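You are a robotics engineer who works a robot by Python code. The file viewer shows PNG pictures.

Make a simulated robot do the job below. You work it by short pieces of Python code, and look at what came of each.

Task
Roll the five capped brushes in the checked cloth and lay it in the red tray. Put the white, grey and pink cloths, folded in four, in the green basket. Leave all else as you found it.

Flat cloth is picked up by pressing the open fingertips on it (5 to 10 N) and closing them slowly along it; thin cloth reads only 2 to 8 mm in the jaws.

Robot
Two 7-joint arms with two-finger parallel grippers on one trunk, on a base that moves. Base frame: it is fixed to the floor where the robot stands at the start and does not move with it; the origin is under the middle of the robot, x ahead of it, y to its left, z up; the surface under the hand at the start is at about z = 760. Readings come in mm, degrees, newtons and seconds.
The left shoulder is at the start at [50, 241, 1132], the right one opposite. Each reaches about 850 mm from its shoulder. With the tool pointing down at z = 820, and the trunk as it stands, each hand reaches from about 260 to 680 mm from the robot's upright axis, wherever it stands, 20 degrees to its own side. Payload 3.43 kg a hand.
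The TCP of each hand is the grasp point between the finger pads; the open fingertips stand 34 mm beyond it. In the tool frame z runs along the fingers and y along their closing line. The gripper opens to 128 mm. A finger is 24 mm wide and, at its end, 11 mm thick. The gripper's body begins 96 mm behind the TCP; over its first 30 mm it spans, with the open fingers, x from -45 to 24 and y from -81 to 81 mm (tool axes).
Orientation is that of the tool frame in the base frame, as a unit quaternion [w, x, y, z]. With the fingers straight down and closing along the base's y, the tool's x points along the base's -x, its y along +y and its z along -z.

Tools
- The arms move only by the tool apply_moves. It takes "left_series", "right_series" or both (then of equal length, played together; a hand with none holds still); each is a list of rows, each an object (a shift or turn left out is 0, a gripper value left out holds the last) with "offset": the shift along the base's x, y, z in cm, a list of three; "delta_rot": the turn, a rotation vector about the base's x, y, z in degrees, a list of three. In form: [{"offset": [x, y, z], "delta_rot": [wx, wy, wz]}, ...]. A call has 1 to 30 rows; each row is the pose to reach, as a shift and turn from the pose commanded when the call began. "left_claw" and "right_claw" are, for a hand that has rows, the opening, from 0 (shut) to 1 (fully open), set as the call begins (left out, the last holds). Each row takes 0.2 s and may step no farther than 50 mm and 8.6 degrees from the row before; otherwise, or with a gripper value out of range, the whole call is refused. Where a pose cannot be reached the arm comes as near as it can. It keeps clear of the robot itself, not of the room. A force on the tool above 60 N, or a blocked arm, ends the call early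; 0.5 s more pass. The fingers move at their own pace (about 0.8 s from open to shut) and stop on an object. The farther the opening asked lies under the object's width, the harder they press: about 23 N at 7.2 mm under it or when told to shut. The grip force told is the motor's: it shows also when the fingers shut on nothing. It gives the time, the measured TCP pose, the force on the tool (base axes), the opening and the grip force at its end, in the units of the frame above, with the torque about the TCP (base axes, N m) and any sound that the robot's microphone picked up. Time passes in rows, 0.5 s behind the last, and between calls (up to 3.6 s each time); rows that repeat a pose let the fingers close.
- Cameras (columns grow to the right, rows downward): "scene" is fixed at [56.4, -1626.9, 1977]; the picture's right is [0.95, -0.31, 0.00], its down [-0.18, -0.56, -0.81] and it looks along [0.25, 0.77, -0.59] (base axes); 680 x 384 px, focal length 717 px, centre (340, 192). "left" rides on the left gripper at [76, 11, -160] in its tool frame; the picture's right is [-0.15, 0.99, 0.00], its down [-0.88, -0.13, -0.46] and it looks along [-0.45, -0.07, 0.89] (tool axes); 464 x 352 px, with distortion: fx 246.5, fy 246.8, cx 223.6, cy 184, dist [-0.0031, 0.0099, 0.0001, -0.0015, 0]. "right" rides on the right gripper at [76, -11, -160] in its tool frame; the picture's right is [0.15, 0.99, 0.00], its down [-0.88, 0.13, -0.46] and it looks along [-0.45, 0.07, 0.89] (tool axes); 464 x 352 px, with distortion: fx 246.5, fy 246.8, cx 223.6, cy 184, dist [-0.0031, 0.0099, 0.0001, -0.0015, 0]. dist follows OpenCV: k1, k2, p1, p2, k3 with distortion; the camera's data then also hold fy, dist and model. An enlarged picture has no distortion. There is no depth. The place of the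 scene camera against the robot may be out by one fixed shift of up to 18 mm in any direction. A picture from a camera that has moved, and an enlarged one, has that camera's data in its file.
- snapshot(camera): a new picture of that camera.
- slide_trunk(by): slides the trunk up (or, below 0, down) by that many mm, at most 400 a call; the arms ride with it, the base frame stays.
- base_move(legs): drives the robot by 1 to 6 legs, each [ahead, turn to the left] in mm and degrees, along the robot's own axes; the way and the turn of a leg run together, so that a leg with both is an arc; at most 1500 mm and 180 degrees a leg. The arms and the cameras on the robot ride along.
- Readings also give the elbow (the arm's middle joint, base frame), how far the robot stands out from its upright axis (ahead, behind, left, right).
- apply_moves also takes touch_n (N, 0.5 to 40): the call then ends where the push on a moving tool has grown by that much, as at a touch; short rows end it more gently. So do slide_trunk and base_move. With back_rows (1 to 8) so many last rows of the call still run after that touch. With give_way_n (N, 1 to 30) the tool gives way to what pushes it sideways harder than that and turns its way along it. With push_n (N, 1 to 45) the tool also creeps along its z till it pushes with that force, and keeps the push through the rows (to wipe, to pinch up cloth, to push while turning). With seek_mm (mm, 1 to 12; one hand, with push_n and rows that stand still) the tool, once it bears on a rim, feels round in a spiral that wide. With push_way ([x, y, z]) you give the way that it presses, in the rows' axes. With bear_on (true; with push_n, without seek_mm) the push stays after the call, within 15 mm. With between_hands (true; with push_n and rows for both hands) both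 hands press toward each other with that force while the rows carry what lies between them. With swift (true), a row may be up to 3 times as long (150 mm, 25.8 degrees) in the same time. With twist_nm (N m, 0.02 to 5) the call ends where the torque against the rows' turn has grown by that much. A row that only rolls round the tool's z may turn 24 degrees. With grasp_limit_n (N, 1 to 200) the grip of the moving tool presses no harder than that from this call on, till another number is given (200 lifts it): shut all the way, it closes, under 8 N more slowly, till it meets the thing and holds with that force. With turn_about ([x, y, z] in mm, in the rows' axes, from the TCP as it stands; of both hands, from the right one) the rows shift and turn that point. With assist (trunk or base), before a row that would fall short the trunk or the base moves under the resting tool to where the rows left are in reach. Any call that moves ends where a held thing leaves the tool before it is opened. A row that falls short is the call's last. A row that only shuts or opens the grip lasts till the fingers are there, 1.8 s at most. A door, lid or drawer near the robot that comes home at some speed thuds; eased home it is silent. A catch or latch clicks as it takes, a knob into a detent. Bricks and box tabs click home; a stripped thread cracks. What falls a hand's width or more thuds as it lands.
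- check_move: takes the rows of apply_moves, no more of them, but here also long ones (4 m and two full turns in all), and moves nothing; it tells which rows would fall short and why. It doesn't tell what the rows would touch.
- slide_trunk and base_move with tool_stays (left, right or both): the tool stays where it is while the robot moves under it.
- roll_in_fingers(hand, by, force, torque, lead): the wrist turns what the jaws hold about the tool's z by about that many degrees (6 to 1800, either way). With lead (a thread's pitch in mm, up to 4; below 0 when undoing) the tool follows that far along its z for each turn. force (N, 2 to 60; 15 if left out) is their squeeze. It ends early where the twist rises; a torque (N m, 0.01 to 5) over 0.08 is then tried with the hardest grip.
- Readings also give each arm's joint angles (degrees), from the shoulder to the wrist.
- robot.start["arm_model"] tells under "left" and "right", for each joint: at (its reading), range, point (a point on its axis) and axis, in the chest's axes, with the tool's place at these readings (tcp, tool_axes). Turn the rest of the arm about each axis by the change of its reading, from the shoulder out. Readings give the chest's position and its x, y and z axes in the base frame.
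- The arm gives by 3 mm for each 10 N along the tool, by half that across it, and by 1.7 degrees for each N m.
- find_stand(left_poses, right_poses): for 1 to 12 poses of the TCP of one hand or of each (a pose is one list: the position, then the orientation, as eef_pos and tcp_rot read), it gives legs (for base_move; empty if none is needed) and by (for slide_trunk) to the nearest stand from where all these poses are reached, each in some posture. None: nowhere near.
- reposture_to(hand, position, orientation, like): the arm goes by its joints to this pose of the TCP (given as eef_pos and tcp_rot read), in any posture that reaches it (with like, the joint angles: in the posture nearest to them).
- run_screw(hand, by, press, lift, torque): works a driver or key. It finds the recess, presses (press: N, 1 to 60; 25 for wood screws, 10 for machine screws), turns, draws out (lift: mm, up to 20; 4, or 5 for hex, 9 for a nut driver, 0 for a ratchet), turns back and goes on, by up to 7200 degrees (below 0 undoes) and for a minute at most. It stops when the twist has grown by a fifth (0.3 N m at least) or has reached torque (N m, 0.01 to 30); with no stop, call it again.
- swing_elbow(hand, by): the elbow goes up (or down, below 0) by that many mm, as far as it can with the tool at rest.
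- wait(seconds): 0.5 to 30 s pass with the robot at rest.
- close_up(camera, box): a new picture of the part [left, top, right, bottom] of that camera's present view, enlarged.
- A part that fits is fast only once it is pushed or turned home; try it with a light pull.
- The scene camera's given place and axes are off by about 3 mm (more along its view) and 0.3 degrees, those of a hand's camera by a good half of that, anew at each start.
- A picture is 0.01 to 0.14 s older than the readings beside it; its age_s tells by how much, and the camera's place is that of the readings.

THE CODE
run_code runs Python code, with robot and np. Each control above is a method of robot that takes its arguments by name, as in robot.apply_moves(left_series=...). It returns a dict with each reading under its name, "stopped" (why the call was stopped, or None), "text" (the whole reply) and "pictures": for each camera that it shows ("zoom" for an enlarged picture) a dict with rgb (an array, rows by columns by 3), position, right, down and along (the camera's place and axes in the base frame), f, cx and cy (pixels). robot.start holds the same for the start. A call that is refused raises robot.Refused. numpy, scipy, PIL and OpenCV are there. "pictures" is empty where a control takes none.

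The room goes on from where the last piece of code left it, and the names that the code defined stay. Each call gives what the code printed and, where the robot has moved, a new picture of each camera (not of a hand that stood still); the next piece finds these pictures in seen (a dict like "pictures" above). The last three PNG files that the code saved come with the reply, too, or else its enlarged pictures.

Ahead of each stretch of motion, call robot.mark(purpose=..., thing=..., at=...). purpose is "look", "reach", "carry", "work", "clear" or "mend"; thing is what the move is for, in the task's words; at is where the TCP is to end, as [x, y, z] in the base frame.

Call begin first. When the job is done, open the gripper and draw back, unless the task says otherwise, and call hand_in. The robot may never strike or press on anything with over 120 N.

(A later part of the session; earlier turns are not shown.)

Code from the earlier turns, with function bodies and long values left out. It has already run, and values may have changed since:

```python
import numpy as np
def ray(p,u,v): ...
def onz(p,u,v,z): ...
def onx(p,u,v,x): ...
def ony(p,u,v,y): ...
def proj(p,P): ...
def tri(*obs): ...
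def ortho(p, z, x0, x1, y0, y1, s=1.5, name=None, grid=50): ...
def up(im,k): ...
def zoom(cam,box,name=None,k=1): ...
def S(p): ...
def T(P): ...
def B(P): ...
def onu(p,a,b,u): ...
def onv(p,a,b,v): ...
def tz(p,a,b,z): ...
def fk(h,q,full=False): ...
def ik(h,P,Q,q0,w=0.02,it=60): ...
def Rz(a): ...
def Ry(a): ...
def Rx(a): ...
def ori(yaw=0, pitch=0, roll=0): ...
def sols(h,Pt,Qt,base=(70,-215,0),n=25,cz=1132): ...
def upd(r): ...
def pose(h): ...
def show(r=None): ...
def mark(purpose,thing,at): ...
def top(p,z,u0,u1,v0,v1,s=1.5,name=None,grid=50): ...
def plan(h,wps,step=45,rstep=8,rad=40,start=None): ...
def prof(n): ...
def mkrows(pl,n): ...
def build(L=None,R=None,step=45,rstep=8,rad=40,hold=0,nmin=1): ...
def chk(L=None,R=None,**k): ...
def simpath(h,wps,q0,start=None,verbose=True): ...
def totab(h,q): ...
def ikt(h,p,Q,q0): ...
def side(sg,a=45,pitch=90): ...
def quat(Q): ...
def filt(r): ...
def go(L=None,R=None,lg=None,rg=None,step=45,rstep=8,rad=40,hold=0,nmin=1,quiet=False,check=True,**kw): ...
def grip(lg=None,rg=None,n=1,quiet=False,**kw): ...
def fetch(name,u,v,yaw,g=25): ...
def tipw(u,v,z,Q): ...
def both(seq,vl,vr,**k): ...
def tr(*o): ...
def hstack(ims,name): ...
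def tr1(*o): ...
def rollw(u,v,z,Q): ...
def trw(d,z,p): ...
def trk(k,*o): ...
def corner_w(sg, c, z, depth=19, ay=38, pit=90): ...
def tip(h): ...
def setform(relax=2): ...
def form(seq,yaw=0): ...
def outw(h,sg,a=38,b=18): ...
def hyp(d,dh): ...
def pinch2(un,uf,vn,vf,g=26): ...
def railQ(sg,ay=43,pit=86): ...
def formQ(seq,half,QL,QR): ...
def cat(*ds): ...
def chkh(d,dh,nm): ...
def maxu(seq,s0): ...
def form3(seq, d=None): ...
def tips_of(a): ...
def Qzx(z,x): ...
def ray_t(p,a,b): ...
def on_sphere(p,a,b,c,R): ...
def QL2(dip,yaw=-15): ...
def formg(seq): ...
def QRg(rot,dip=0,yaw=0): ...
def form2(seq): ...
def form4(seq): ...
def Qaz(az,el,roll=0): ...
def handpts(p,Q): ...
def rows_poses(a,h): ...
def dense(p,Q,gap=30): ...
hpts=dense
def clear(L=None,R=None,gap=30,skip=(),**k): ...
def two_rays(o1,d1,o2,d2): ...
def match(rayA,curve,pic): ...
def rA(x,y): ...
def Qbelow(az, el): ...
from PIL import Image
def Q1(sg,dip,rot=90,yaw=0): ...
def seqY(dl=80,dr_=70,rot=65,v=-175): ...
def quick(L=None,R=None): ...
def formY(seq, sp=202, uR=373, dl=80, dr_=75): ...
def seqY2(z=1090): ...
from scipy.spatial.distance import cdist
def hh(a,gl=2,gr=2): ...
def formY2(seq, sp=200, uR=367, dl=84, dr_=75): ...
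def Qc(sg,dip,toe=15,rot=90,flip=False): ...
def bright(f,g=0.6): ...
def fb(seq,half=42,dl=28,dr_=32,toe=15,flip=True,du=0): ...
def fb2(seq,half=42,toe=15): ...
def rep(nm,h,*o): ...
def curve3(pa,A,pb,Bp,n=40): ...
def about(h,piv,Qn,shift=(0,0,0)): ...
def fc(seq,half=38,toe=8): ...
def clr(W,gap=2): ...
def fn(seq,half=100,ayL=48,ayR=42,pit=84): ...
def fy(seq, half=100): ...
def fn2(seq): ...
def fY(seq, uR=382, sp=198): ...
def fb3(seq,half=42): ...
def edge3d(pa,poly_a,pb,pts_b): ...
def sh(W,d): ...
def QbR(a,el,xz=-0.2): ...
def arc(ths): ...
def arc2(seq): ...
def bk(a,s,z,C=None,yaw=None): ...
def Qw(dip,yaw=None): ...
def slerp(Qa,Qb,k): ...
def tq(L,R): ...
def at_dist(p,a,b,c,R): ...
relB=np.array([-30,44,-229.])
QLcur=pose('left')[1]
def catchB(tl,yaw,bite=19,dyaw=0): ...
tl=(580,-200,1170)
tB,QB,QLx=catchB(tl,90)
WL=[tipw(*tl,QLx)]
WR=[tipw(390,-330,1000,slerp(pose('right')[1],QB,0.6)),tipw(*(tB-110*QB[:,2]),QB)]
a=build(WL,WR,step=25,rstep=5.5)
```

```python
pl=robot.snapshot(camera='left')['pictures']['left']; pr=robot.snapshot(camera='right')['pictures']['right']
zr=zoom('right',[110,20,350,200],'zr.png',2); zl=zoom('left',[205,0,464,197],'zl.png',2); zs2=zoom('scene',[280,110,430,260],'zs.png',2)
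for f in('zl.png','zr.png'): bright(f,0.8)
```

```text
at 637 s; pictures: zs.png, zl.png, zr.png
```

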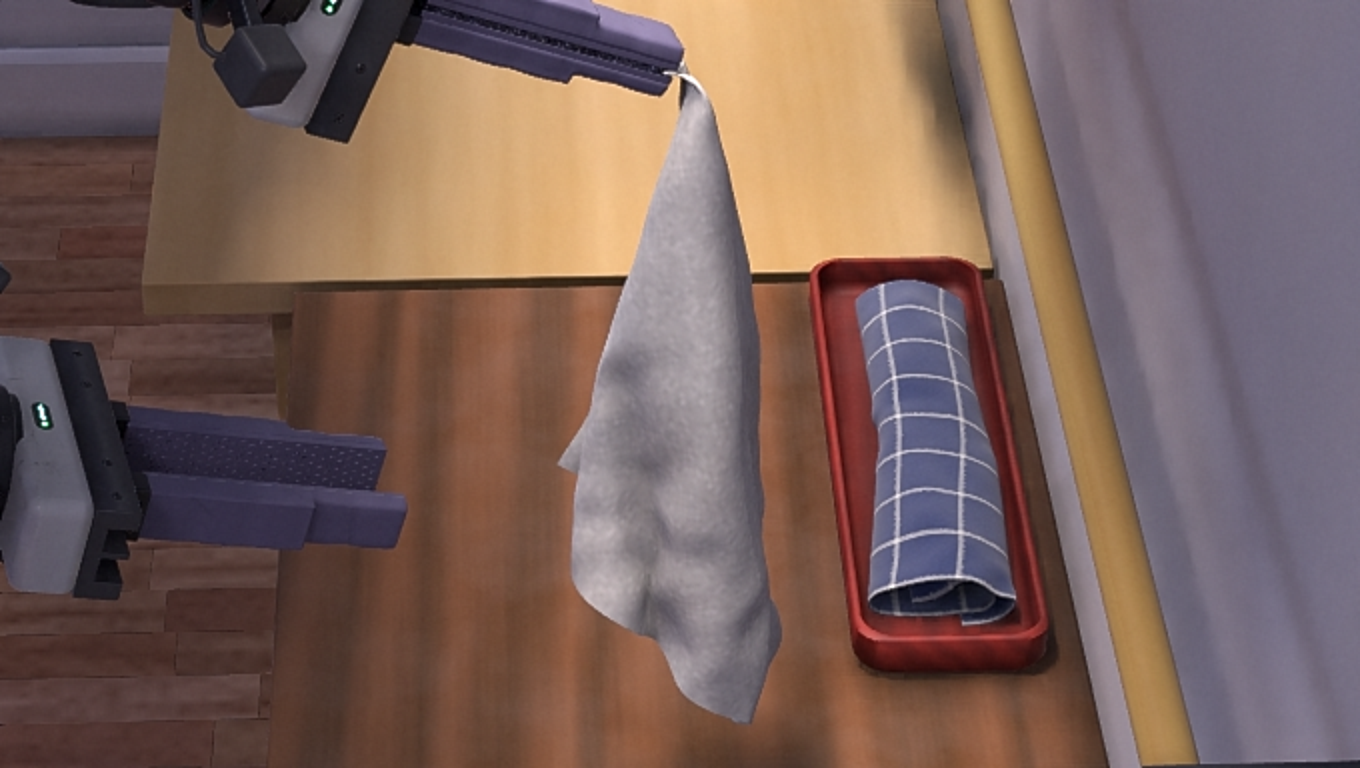

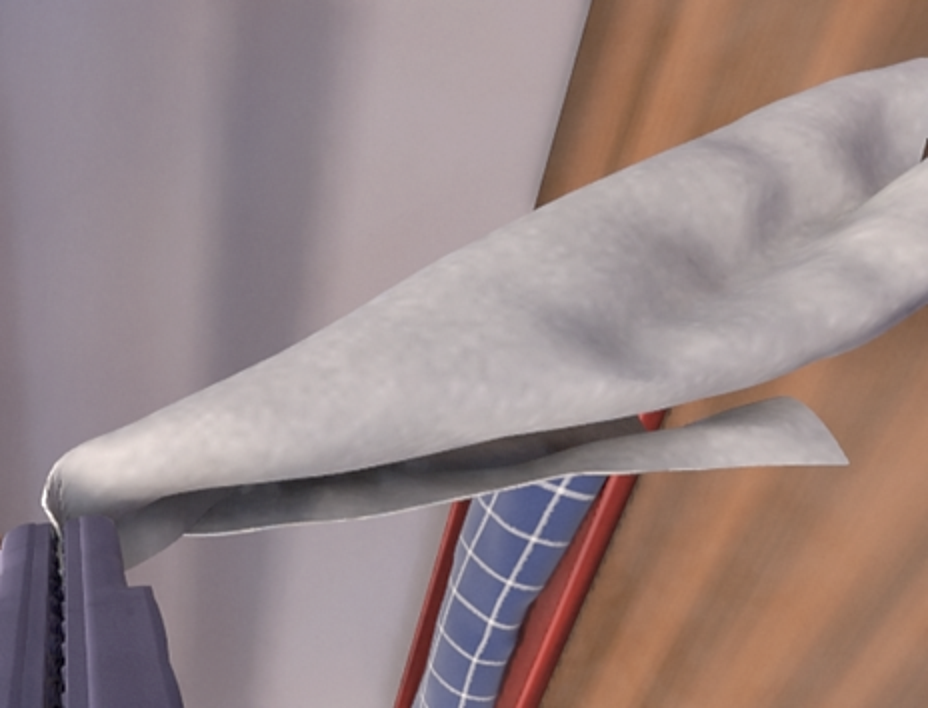

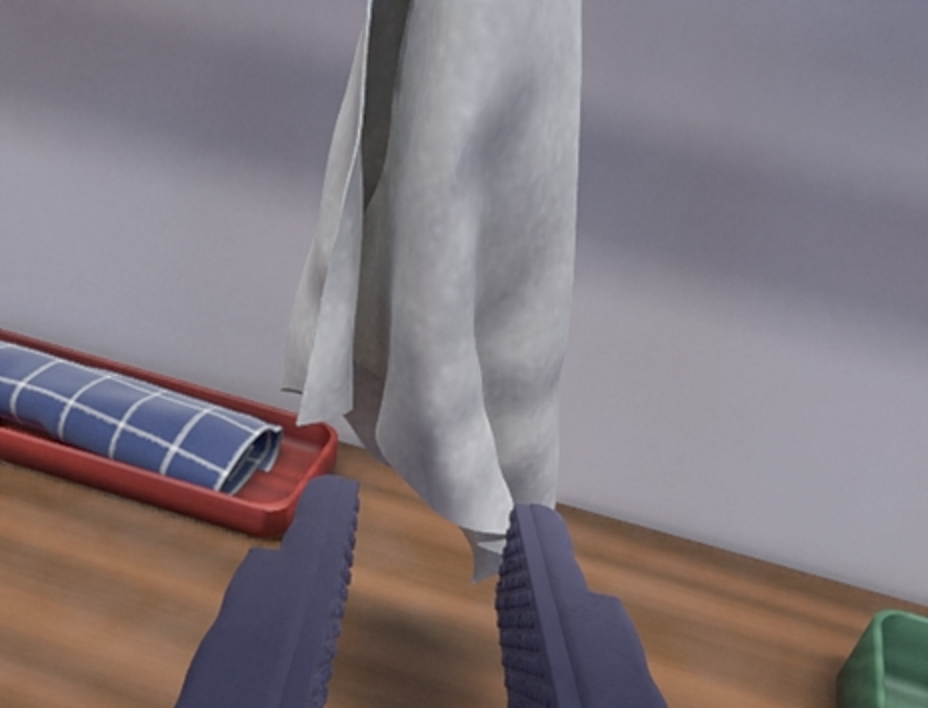

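```python
print('B',tr((zl,849,464),(zr,299,425)),tr((zl,849,464),(S(zs2),558,464)),tr((zr,299,425),(S(zs2),558,464)))
print('lower edge')
for o in edge3d(zl,[(849,464),(838,440),(822,415),(805,401),(790,397),(770,400)],zr,[(315,421),(335,416),(352,411)]): print(o)
print('upper edge')
for o in edge3d(zl,[(849,464),(760,465),(660,471),(570,475),(480,493),(380,513),(280,528),(190,535)],zr,[(305,390),(313,345),(325,290),(335,245),(345,200)]): print(o)
print('lobe',[np.round(onu(zr,380/2,440/2,u)).tolist() for u in (540,550,560)],[np.round(onv(S(zs2),573/2,570/2,v)).tolist() for v in (-220,-235,-250)])
```

```text
B (array([ 531.6, -187.8,  947.1]), [1.7, 1.7]) (array([ 530.7, -190.5,  949.1]), [0.2, 0.2]) (array([ 530.9, -186.8,  947.2]), [0.9, 0.9])
lower edge
([530.2, -191.7, 951.5], np.float64(0.0))
([534.8, -196.4, 952.2], np.float64(0.0))
([539.6, -200.1, 952.4], np.float64(0.0))
upper edge
([552.4, -179.7, 946.9], np.float64(0.0))
([558.6, -179.3, 959.7], np.float64(0.0))
([563.9, -180.4, 976.1], np.float64(0.1))
([568.0, -181.3, 988.9], np.float64(0.1))
([572.7, -181.9, 1000.9], np.float64(0.1))
lobe [[540.0, -210.0, 945.0], [550.0, -207.0, 938.0], [560.0, -204.0, 931.0]] [[537.0, -220.0, 909.0], [536.0, -235.0, 921.0], [536.0, -250.0, 933.0]]
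at 637 s; pictures: none, as the robot has not moved
```

```python
QB=Rz(-15)@Qzx((0.97,0,-0.24),(0.24,0,0.97)); tB=np.array([546.,-193.5,957.5])
Rc=[tipw(*(tB-45*QB[:,2]),QB),tipw(*tB,QB)]
Lc=[pose('left')]*2
def fW(seq,uR=378,sp=205,dv=-10):
    # v,z,rotL,dipL,dipR(v-lean),pitchR
    return dict(L=[tipw(uR+sp,v,z,Q1(1,dl,rl,-90)) for v,z,rl,dl,dr_,pr_ in seq],R=[tipw(uR,v+dv,z,Q1(-1,dr_,pr_)) for v,z,rl,dl,dr_,pr_ in seq])
Lm=[tipw(590,-195,1130,Rz(90)@Qc(1,45,10,90,True))]; Rm_=[tipw(450,-200,1020,Qzx((0.75,0,-0.66),(0.66,0,0.75)))]
f=fW([(-178,1030,72,86,85,62),(-250,958,69,86,80,68),(-366,837,61,86,80,80),(-268,818,73,86,92,84),(-214,775,81,86,100,84)])
print(quick(Lc+Lm+f['L'],Rc+Rm_+f['R']))
a=build([pose('left')],Rc,step=20); print(robot.check_move(**a)['text'],hh(a,2,24))
```

```text
every row is in reach
every row is in reach [88, 76, 71, 71, 73, 69, 65, 62]
at 637 s; pictures: scene
```

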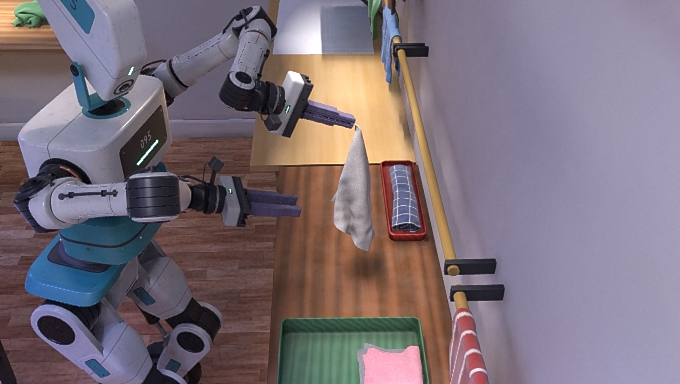

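```python
mark('mend','white cloth',Rc[1][0])
r=go(R=[tipw(*(tB-38*QB[:,2]),QB)],rg=24,step=20)
zr=zoom('right',[150,50,310,190],'zr.png',2); zl=zoom('left',[340,70,464,170],'zl.png',2); zs2=zoom('scene',[305,170,385,235],'zs.png',2)
for f in('zl.png','zr.png'): bright(f,0.9)
```

```text
t 639.0 stopped: None
left [ 549.8 -208.  1184.5] z [0.88, 0.23, -0.43] x [0.25, -0.97, -0.0] gap 1.5 grip 23.0 F [ 0.7 -1.   1.2] q [123, 15, -97, 99, -121, 108, 11]
right [ 478.8 -175.8  974.4] z [0.94, -0.25, -0.24] x [0.23, -0.06, 0.97] gap 23.9 grip 0.0 F [-1.3  4.4  3.1] q [100, -18, -113, 99, 29, -103, -58]
at 639 s; pictures: scene, right, zs.png, zl.png, zr.png
```

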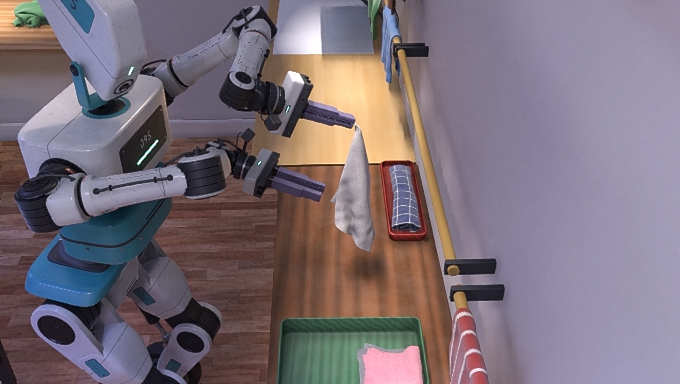

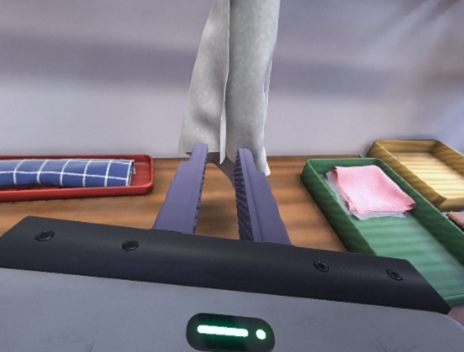

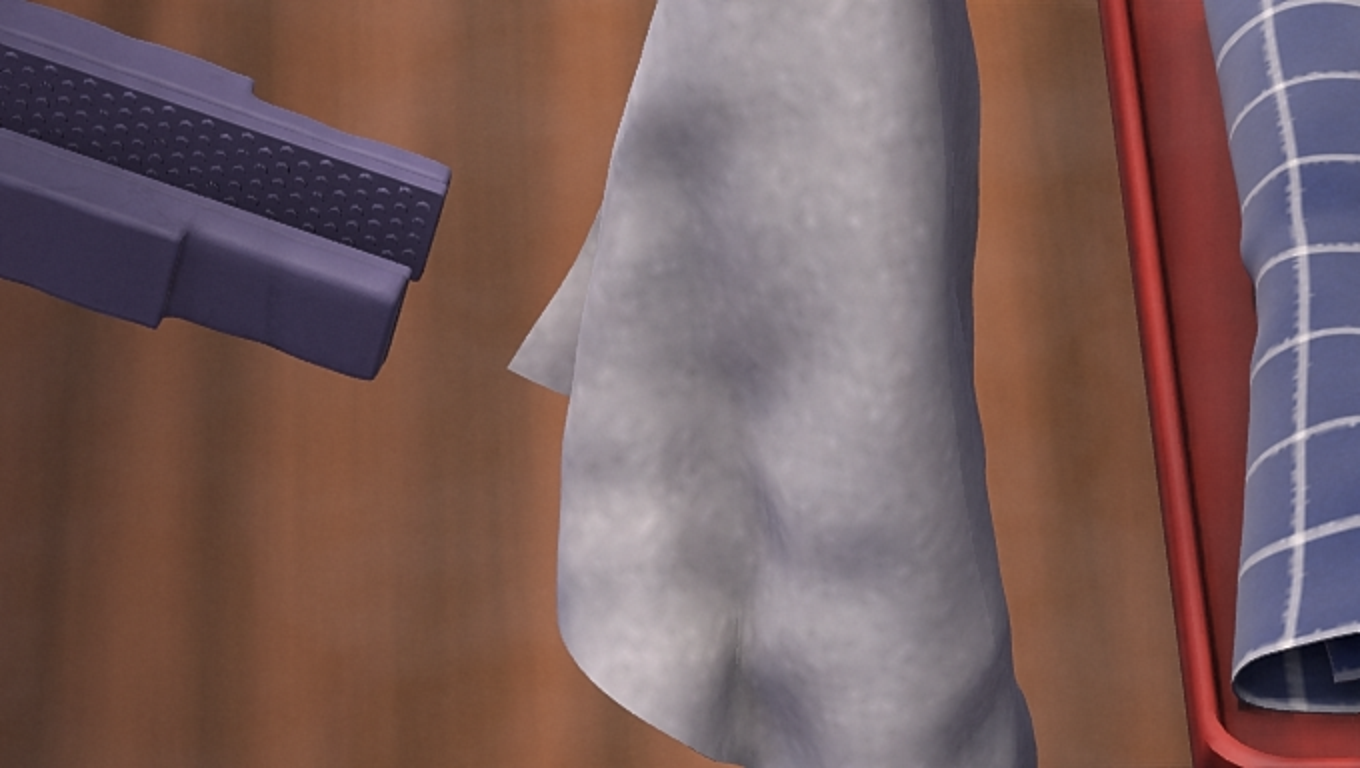

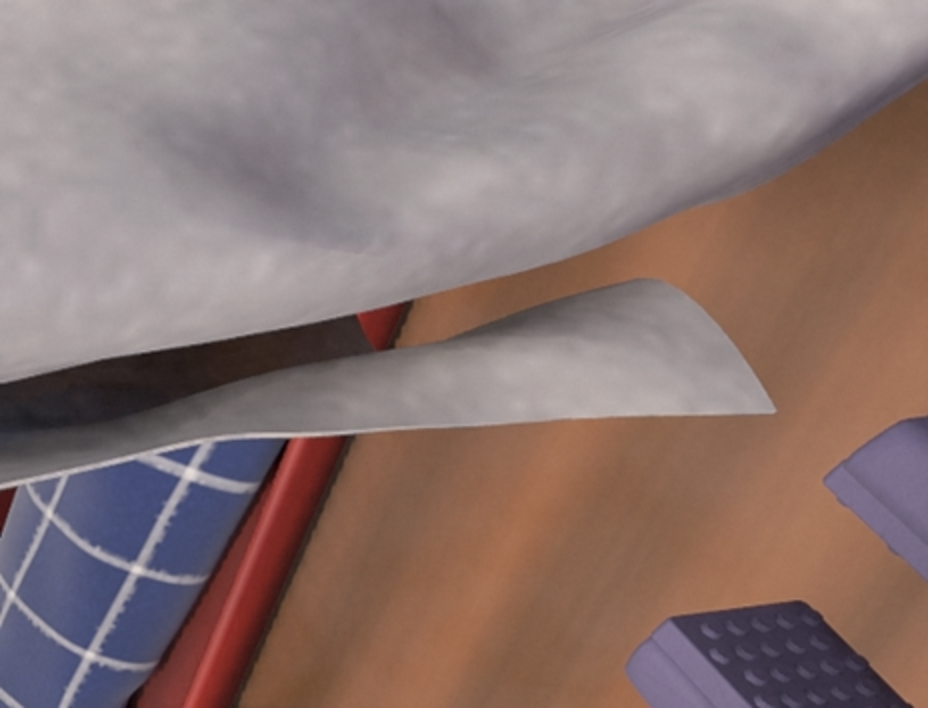

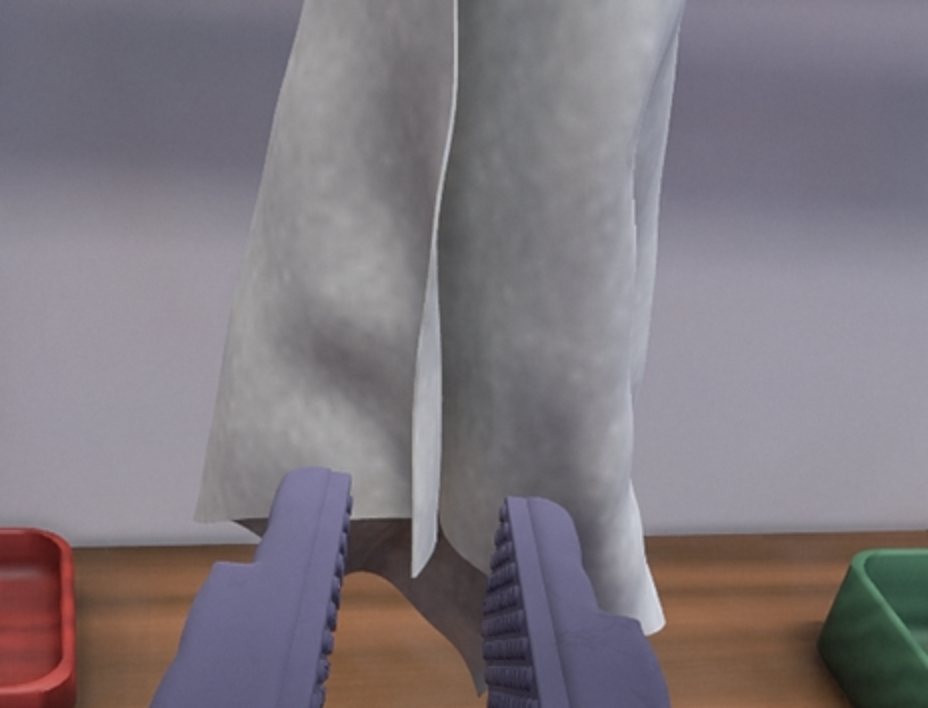

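```python
rep('B','right',(zl,775,411),(zr,414,577)); rep('B','right',(S(zs2),509,369),(zr,414,577)); rep('bend','right',(zl,655,280),(zr,439,525))
X,_=tr((zl,775,411),(zr,414,577)); p,Q=pose('right'); b=(X-p)@Q
tgt=p+Q@np.array([b[0]+10,b[1]+3,b[2]+20]); print(np.round(tgt,1))
r=go(R=[tipw(*tgt,QB)],step=12)
zr=zoom('right',[150,50,310,190],'zr0.png',2); zl=zoom('left',[340,70,464,170],'zl0.png',2)
```

```text
B [ 532.6 -189.   944.9] [1.7, 1.7] tool right [-15.4  -1.   60.8]
B [ 530.  -187.8  946.7] [1.6, 1.6] tool right [-14.2  -1.5  57.6]
bend [ 556.1 -199.5  941. ] [1.0, 1.0] tool right [-13.    3.1  86.4]
[ 552.9 -197.5  949.8]
t 640.5 stopped: None
left [ 549.9 -207.7 1184.3] z [0.88, 0.23, -0.43] x [0.25, -0.97, -0.0] gap 1.5 grip 22.9 F [ 0.6 -0.8  1.3] q [123, 15, -97, 99, -121, 108, 11]
right [ 520.8 -189.1  958. ] z [0.94, -0.25, -0.24] x [0.23, -0.06, 0.97] gap 23.9 grip 0.2 F [-3.   4.   1.8] q [98, -16, -116, 92, 26, -95, -59]
at 641 s; pictures: scene, right, zr0.png, zl0.png
```

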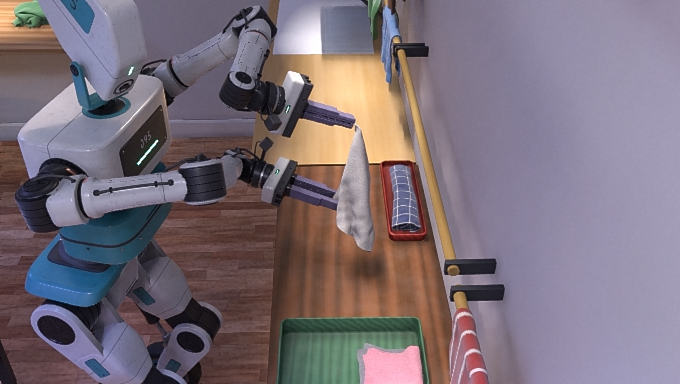

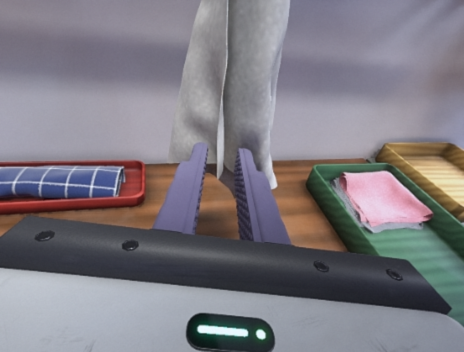

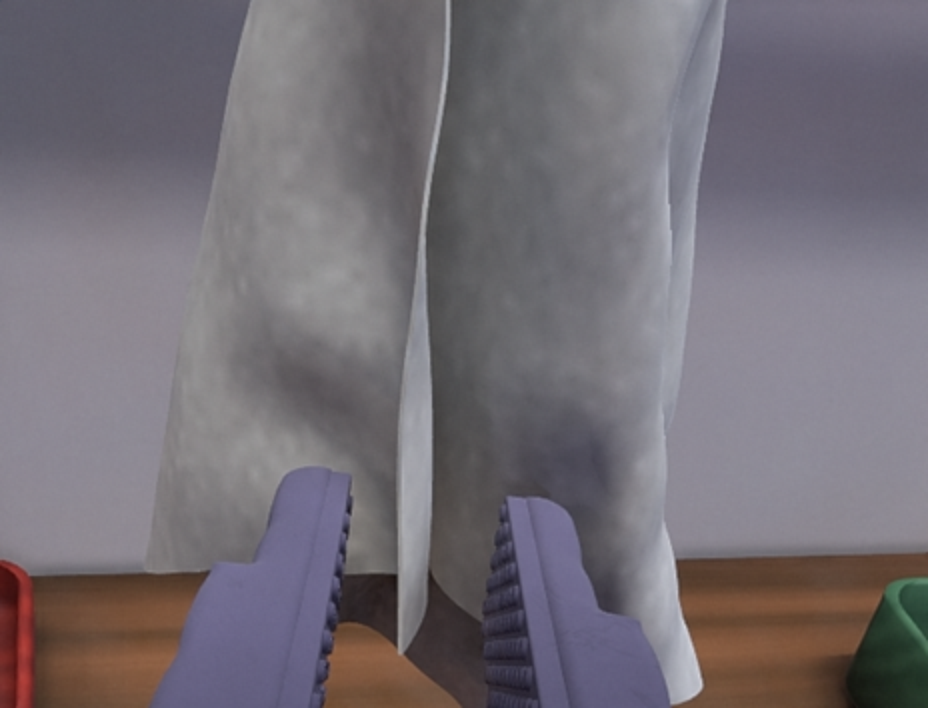

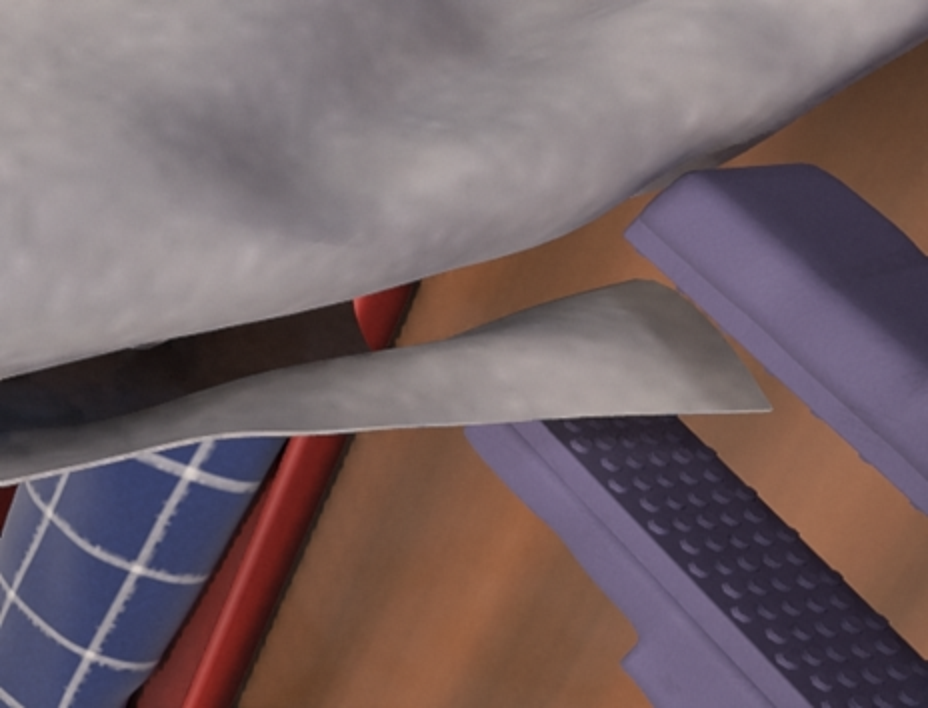

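```python
r=grip(None,0,n=3)
zr=zoom('right',[150,50,310,190],'zr.png',2); zl=zoom('left',[340,70,464,170],'zl.png',2)
print(np.linalg.norm(tip('left')-tip('right')))
f=fW([(-178,1085,72,80,85,60)],uR=382,sp=200)
Lm=[tipw(592,-195,1135,Rz(90)@Qc(1,45,8,90,True))]; Rm_=[tipw(455,-200,1000,Qzx((0.78,-0.08,-0.62),(0.62,0,0.78)))]
W=dict(L=Lm+f['L'],R=Rm_+f['R']); a=build(**W,step=25,rstep=6); t=tips_of(a)
print(len(a['left_series']),robot.check_move(**a)['text'],min(hh(a))); print(np.round(np.linalg.norm(t['left']-t['right'],axis=1)))
```

```text
t 641.7 stopped: None
left [ 549.9 -207.7 1184.3] z [0.88, 0.23, -0.43] x [0.25, -0.97, -0.0] gap 1.5 grip 22.4 F [ 0.8 -0.8  1.2] q [123, 15, -97, 99, -121, 108, 11]
right [ 520.8 -188.9  958. ] z [0.94, -0.25, -0.24] x [0.23, -0.06, 0.97] gap 1.9 grip 23.3 F [-3.   4.   1.7] q [98, -16, -116, 92, 26, -95, -59]
221.66569477446237
15 every row is in reach 49
[214. 201. 190. 181. 177. 175. 174. 173. 174. 175. 178. 183. 190. 196. 200.]
at 642 s; pictures: scene, right, zr.png, zl.png
```

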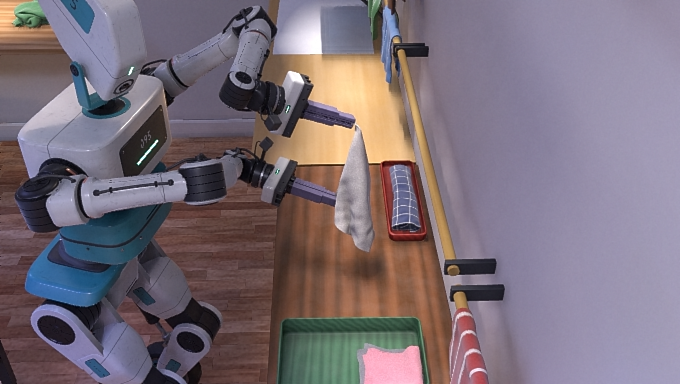

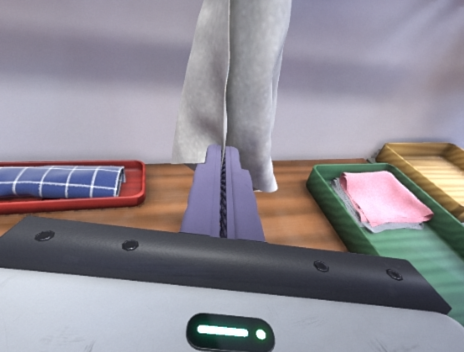

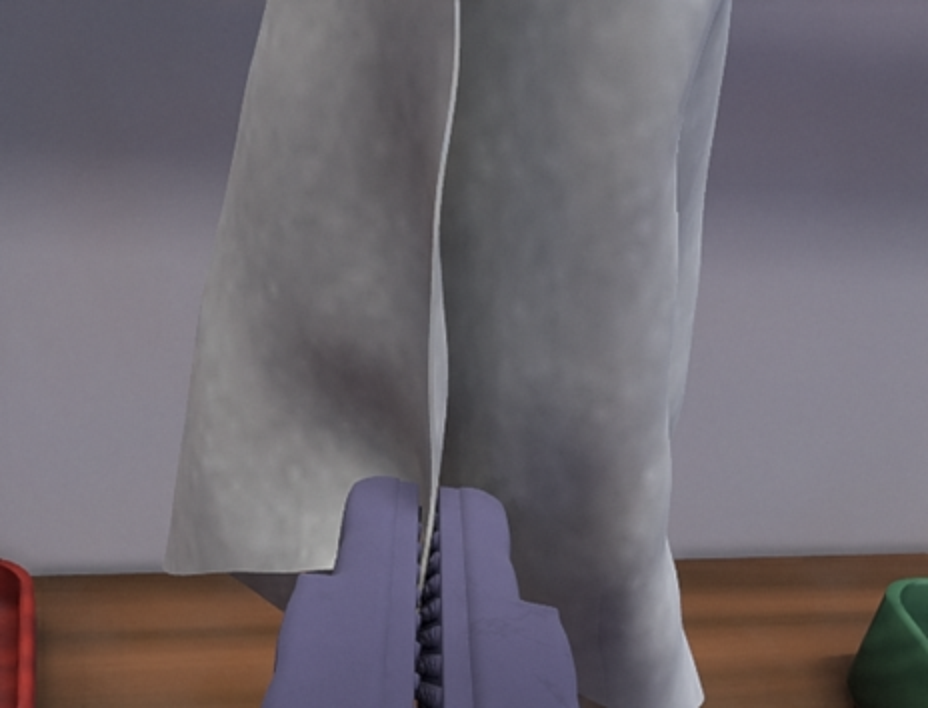

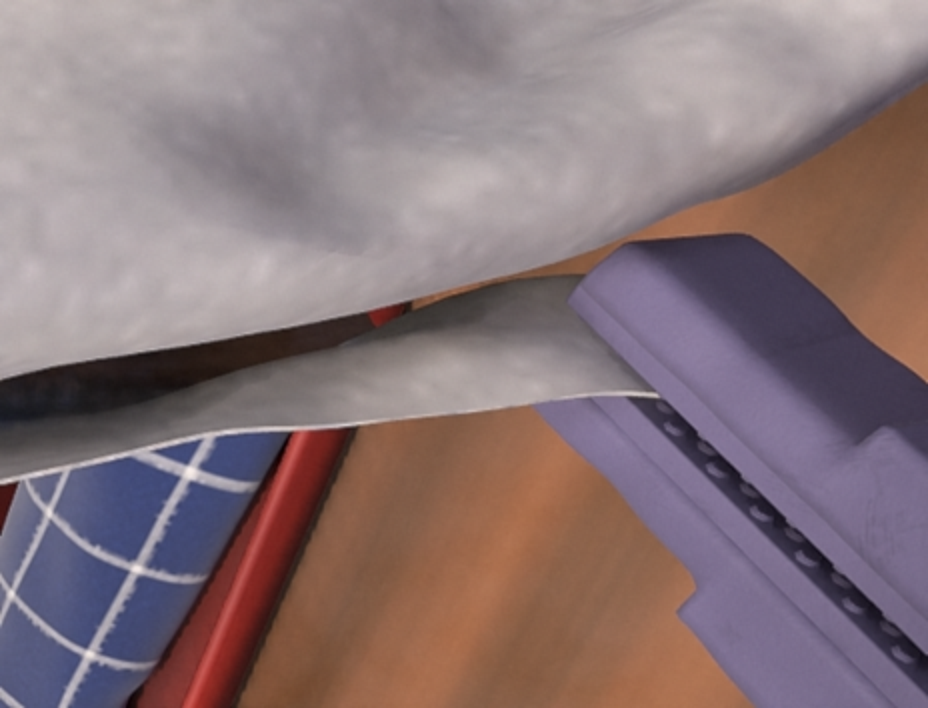

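```python
f=fW([(-178,1050,72,84,85,62)],uR=380,sp=210)
Lm=[tipw(598,-195,1128,Rz(90)@Qc(1,48,8,90,True))]; Rm_=[tipw(445,-200,992,Qzx((0.76,-0.08,-0.64),(0.64,0,0.76)))]
W=dict(L=Lm+f['L'],R=Rm_+f['R']); a=build(**W,step=22,rstep=5); t=tips_of(a)
print(len(a['left_series']),robot.check_move(**a)['text'],min(hh(a))); print(np.round(np.linalg.norm(t['left']-t['right'],axis=1)))
mark('mend','white cloth',W['R'][-1][0])
r=go(**W,step=22,rstep=5,hold=2)
```

```text
17 every row is in reach 55
[216. 206. 197. 189. 183. 181. 180. 180. 181. 182. 184. 186. 190. 195. 201. 207. 210.]
t 646.6 stopped: None
left [ 594.6 -167.9 1082.7] z [-0.1, -0.3, -0.95] x [0.0, -0.95, 0.31] gap 1.9 grip 22.9 F [-1.3  0.2  0.1] q [105, 23, -80, 48, -72, 103, -44]
right [ 364.6 -190.8 1079.9] z [0.47, 0.09, -0.88] x [0.88, -0.0, 0.47] gap 1.9 grip 23.2 F [-1.6 -0.6  0.5] q [109, 6, -74, 109, 85, -94, -92]
at 647 s; pictures: scene, right, left
```

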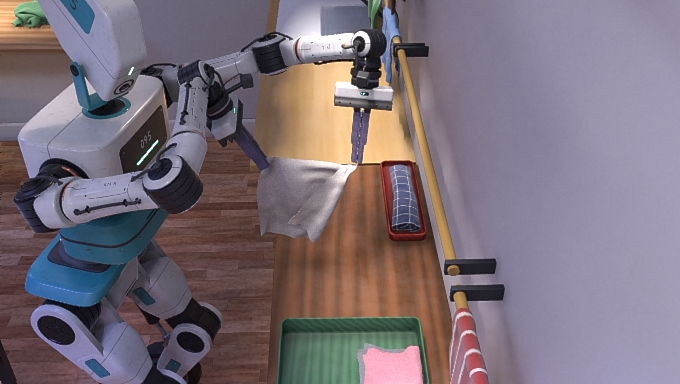

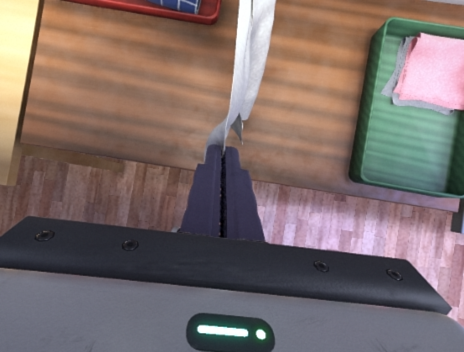

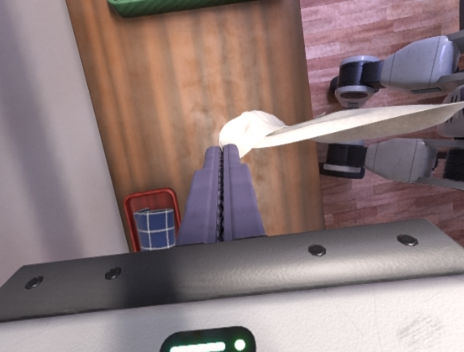

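```python
pl=robot.snapshot(camera='left')['pictures']['left']; pr=robot.snapshot(camera='right')['pictures']['right']
Image.fromarray(up(pl['rgb'],2)).save('l.png'); Image.fromarray(up(pr['rgb'],2)).save('r.png'); zs2=zoom('scene',[240,130,420,290],'zs.png',2)
```

```text
at 647 s; pictures: l.png, r.png, zs.png
```

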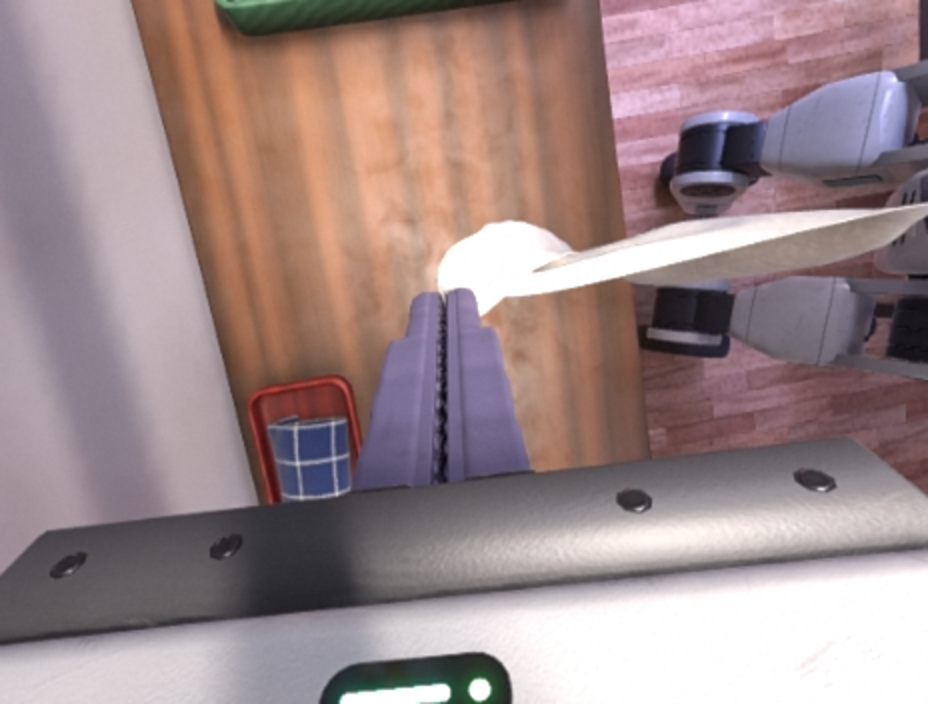

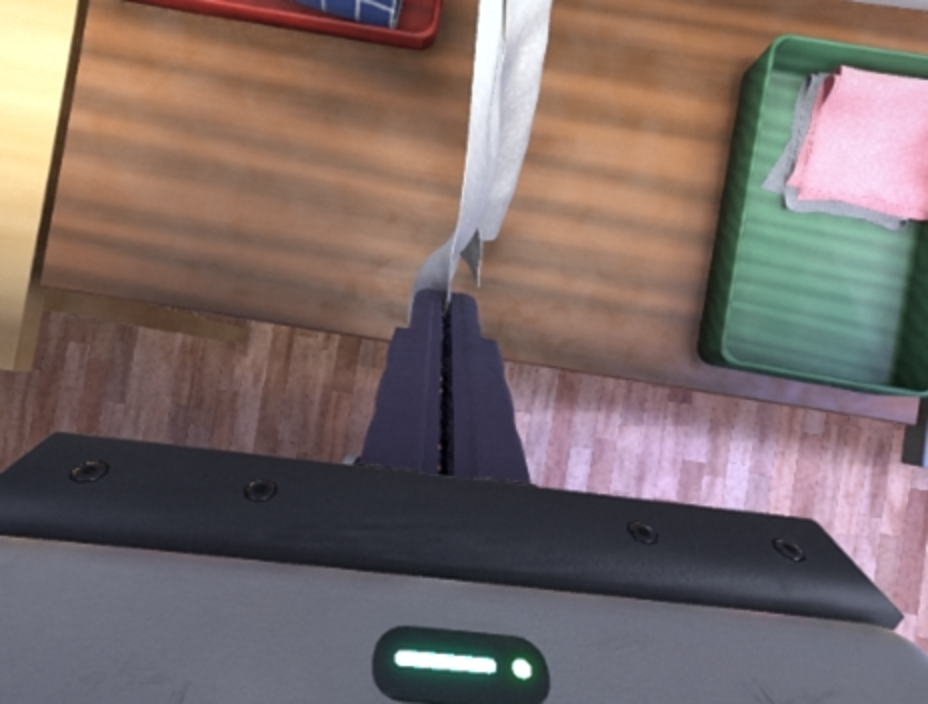

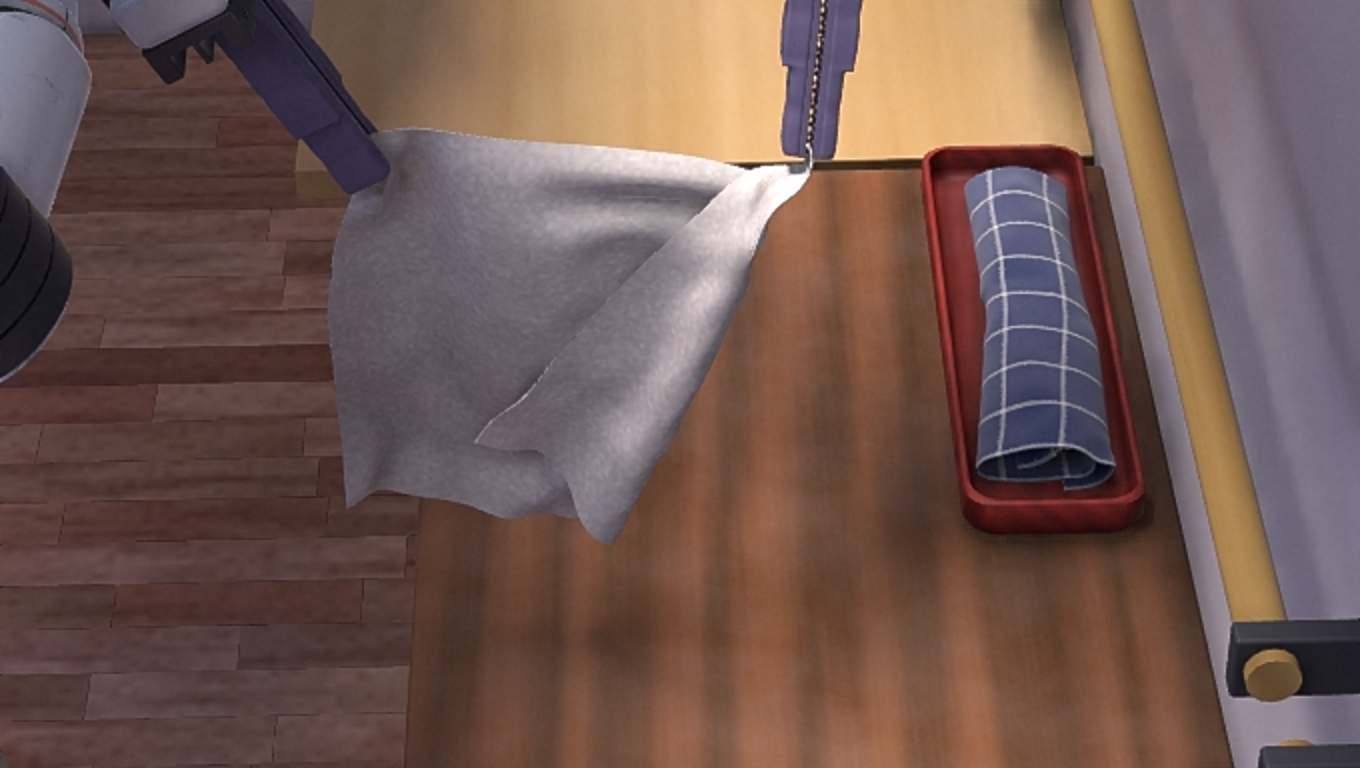

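```python
def rowsT(offs): return [{'offset':(B(np.array(o,float))/10).tolist(),'delta_rot':[0,0,0]} for o in offs]
offs=[(-20,85,28),(-28,120,38),(-28,128,40),(-24,110,36),(-17,80,28),(-10,48,20),(-4,20,12),(0,4,8),(0,0,6)]
a=dict(left_series=rowsT(offs),right_series=rowsT(offs))
t=robot.check_move(**a)['text']; print(t)
if 'every row' in t:
    mark('mend','white cloth',pose('right')[0])
    r=upd(robot.apply_moves(**a,swift=True)); show(r); filt(r)
    zs2=zoom('scene',[240,130,420,290],'zs.png',2)
```

```text
every row is in reach
t 649.9 stopped: None
left [ 594.2 -167.4 1088.4] z [-0.11, -0.3, -0.95] x [0.0, -0.95, 0.3] gap 1.9 grip 22.6 F [-0.9 -0.4  1.7] q [107, 23, -84, 48, -69, 102, -45]
right [ 365.2 -191.5 1086.2] z [0.47, 0.09, -0.88] x [0.88, -0.0, 0.47] gap 1.9 grip 23.1 F [-0.4  2.3  1.6] q [131, 8, -93, 108, 102, -72, -95]
at 650 s; pictures: scene, right, left, zs.png
```

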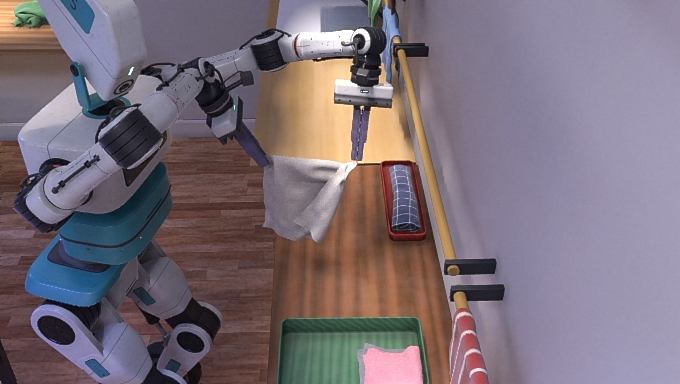

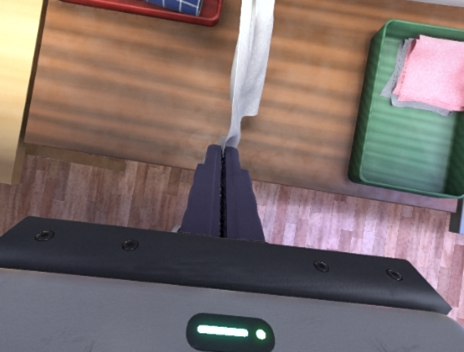

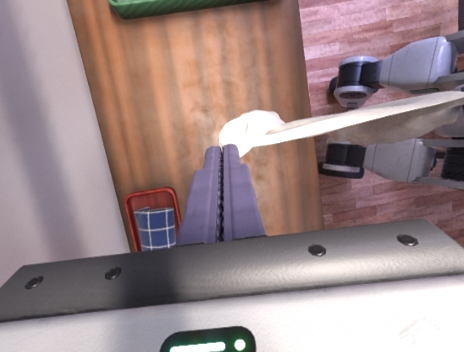

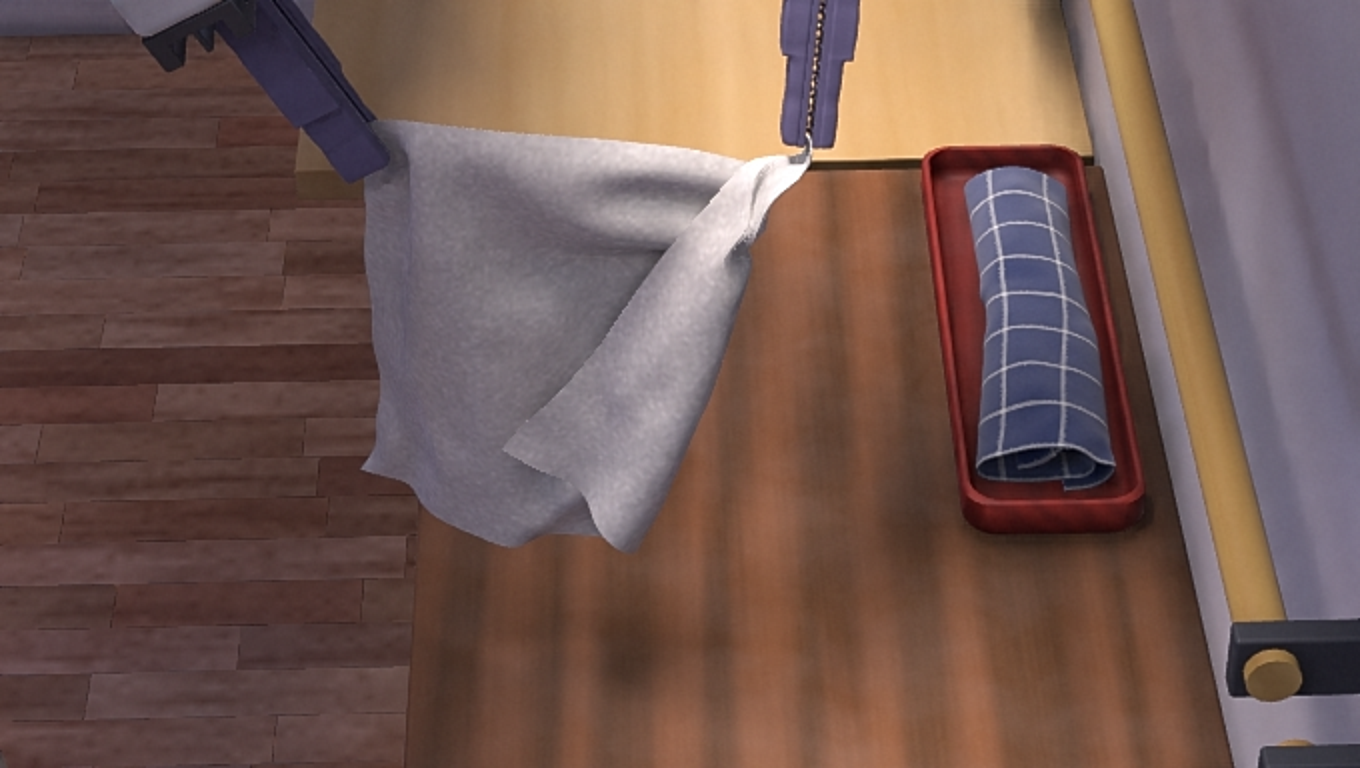

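```python
zs3=zoom('scene',[315,145,375,205],'zs.png',2); zl=zoom('left',[205,90,315,175],'zl.png',2); zr=zoom('right',[200,0,320,150],'zr.png',2)
bright('zl.png',3.0); bright('zr.png',1.6); bright('zs.png',1.4)
```

```text
at 652 s; pictures: zl.png, zr.png, zs.png
```

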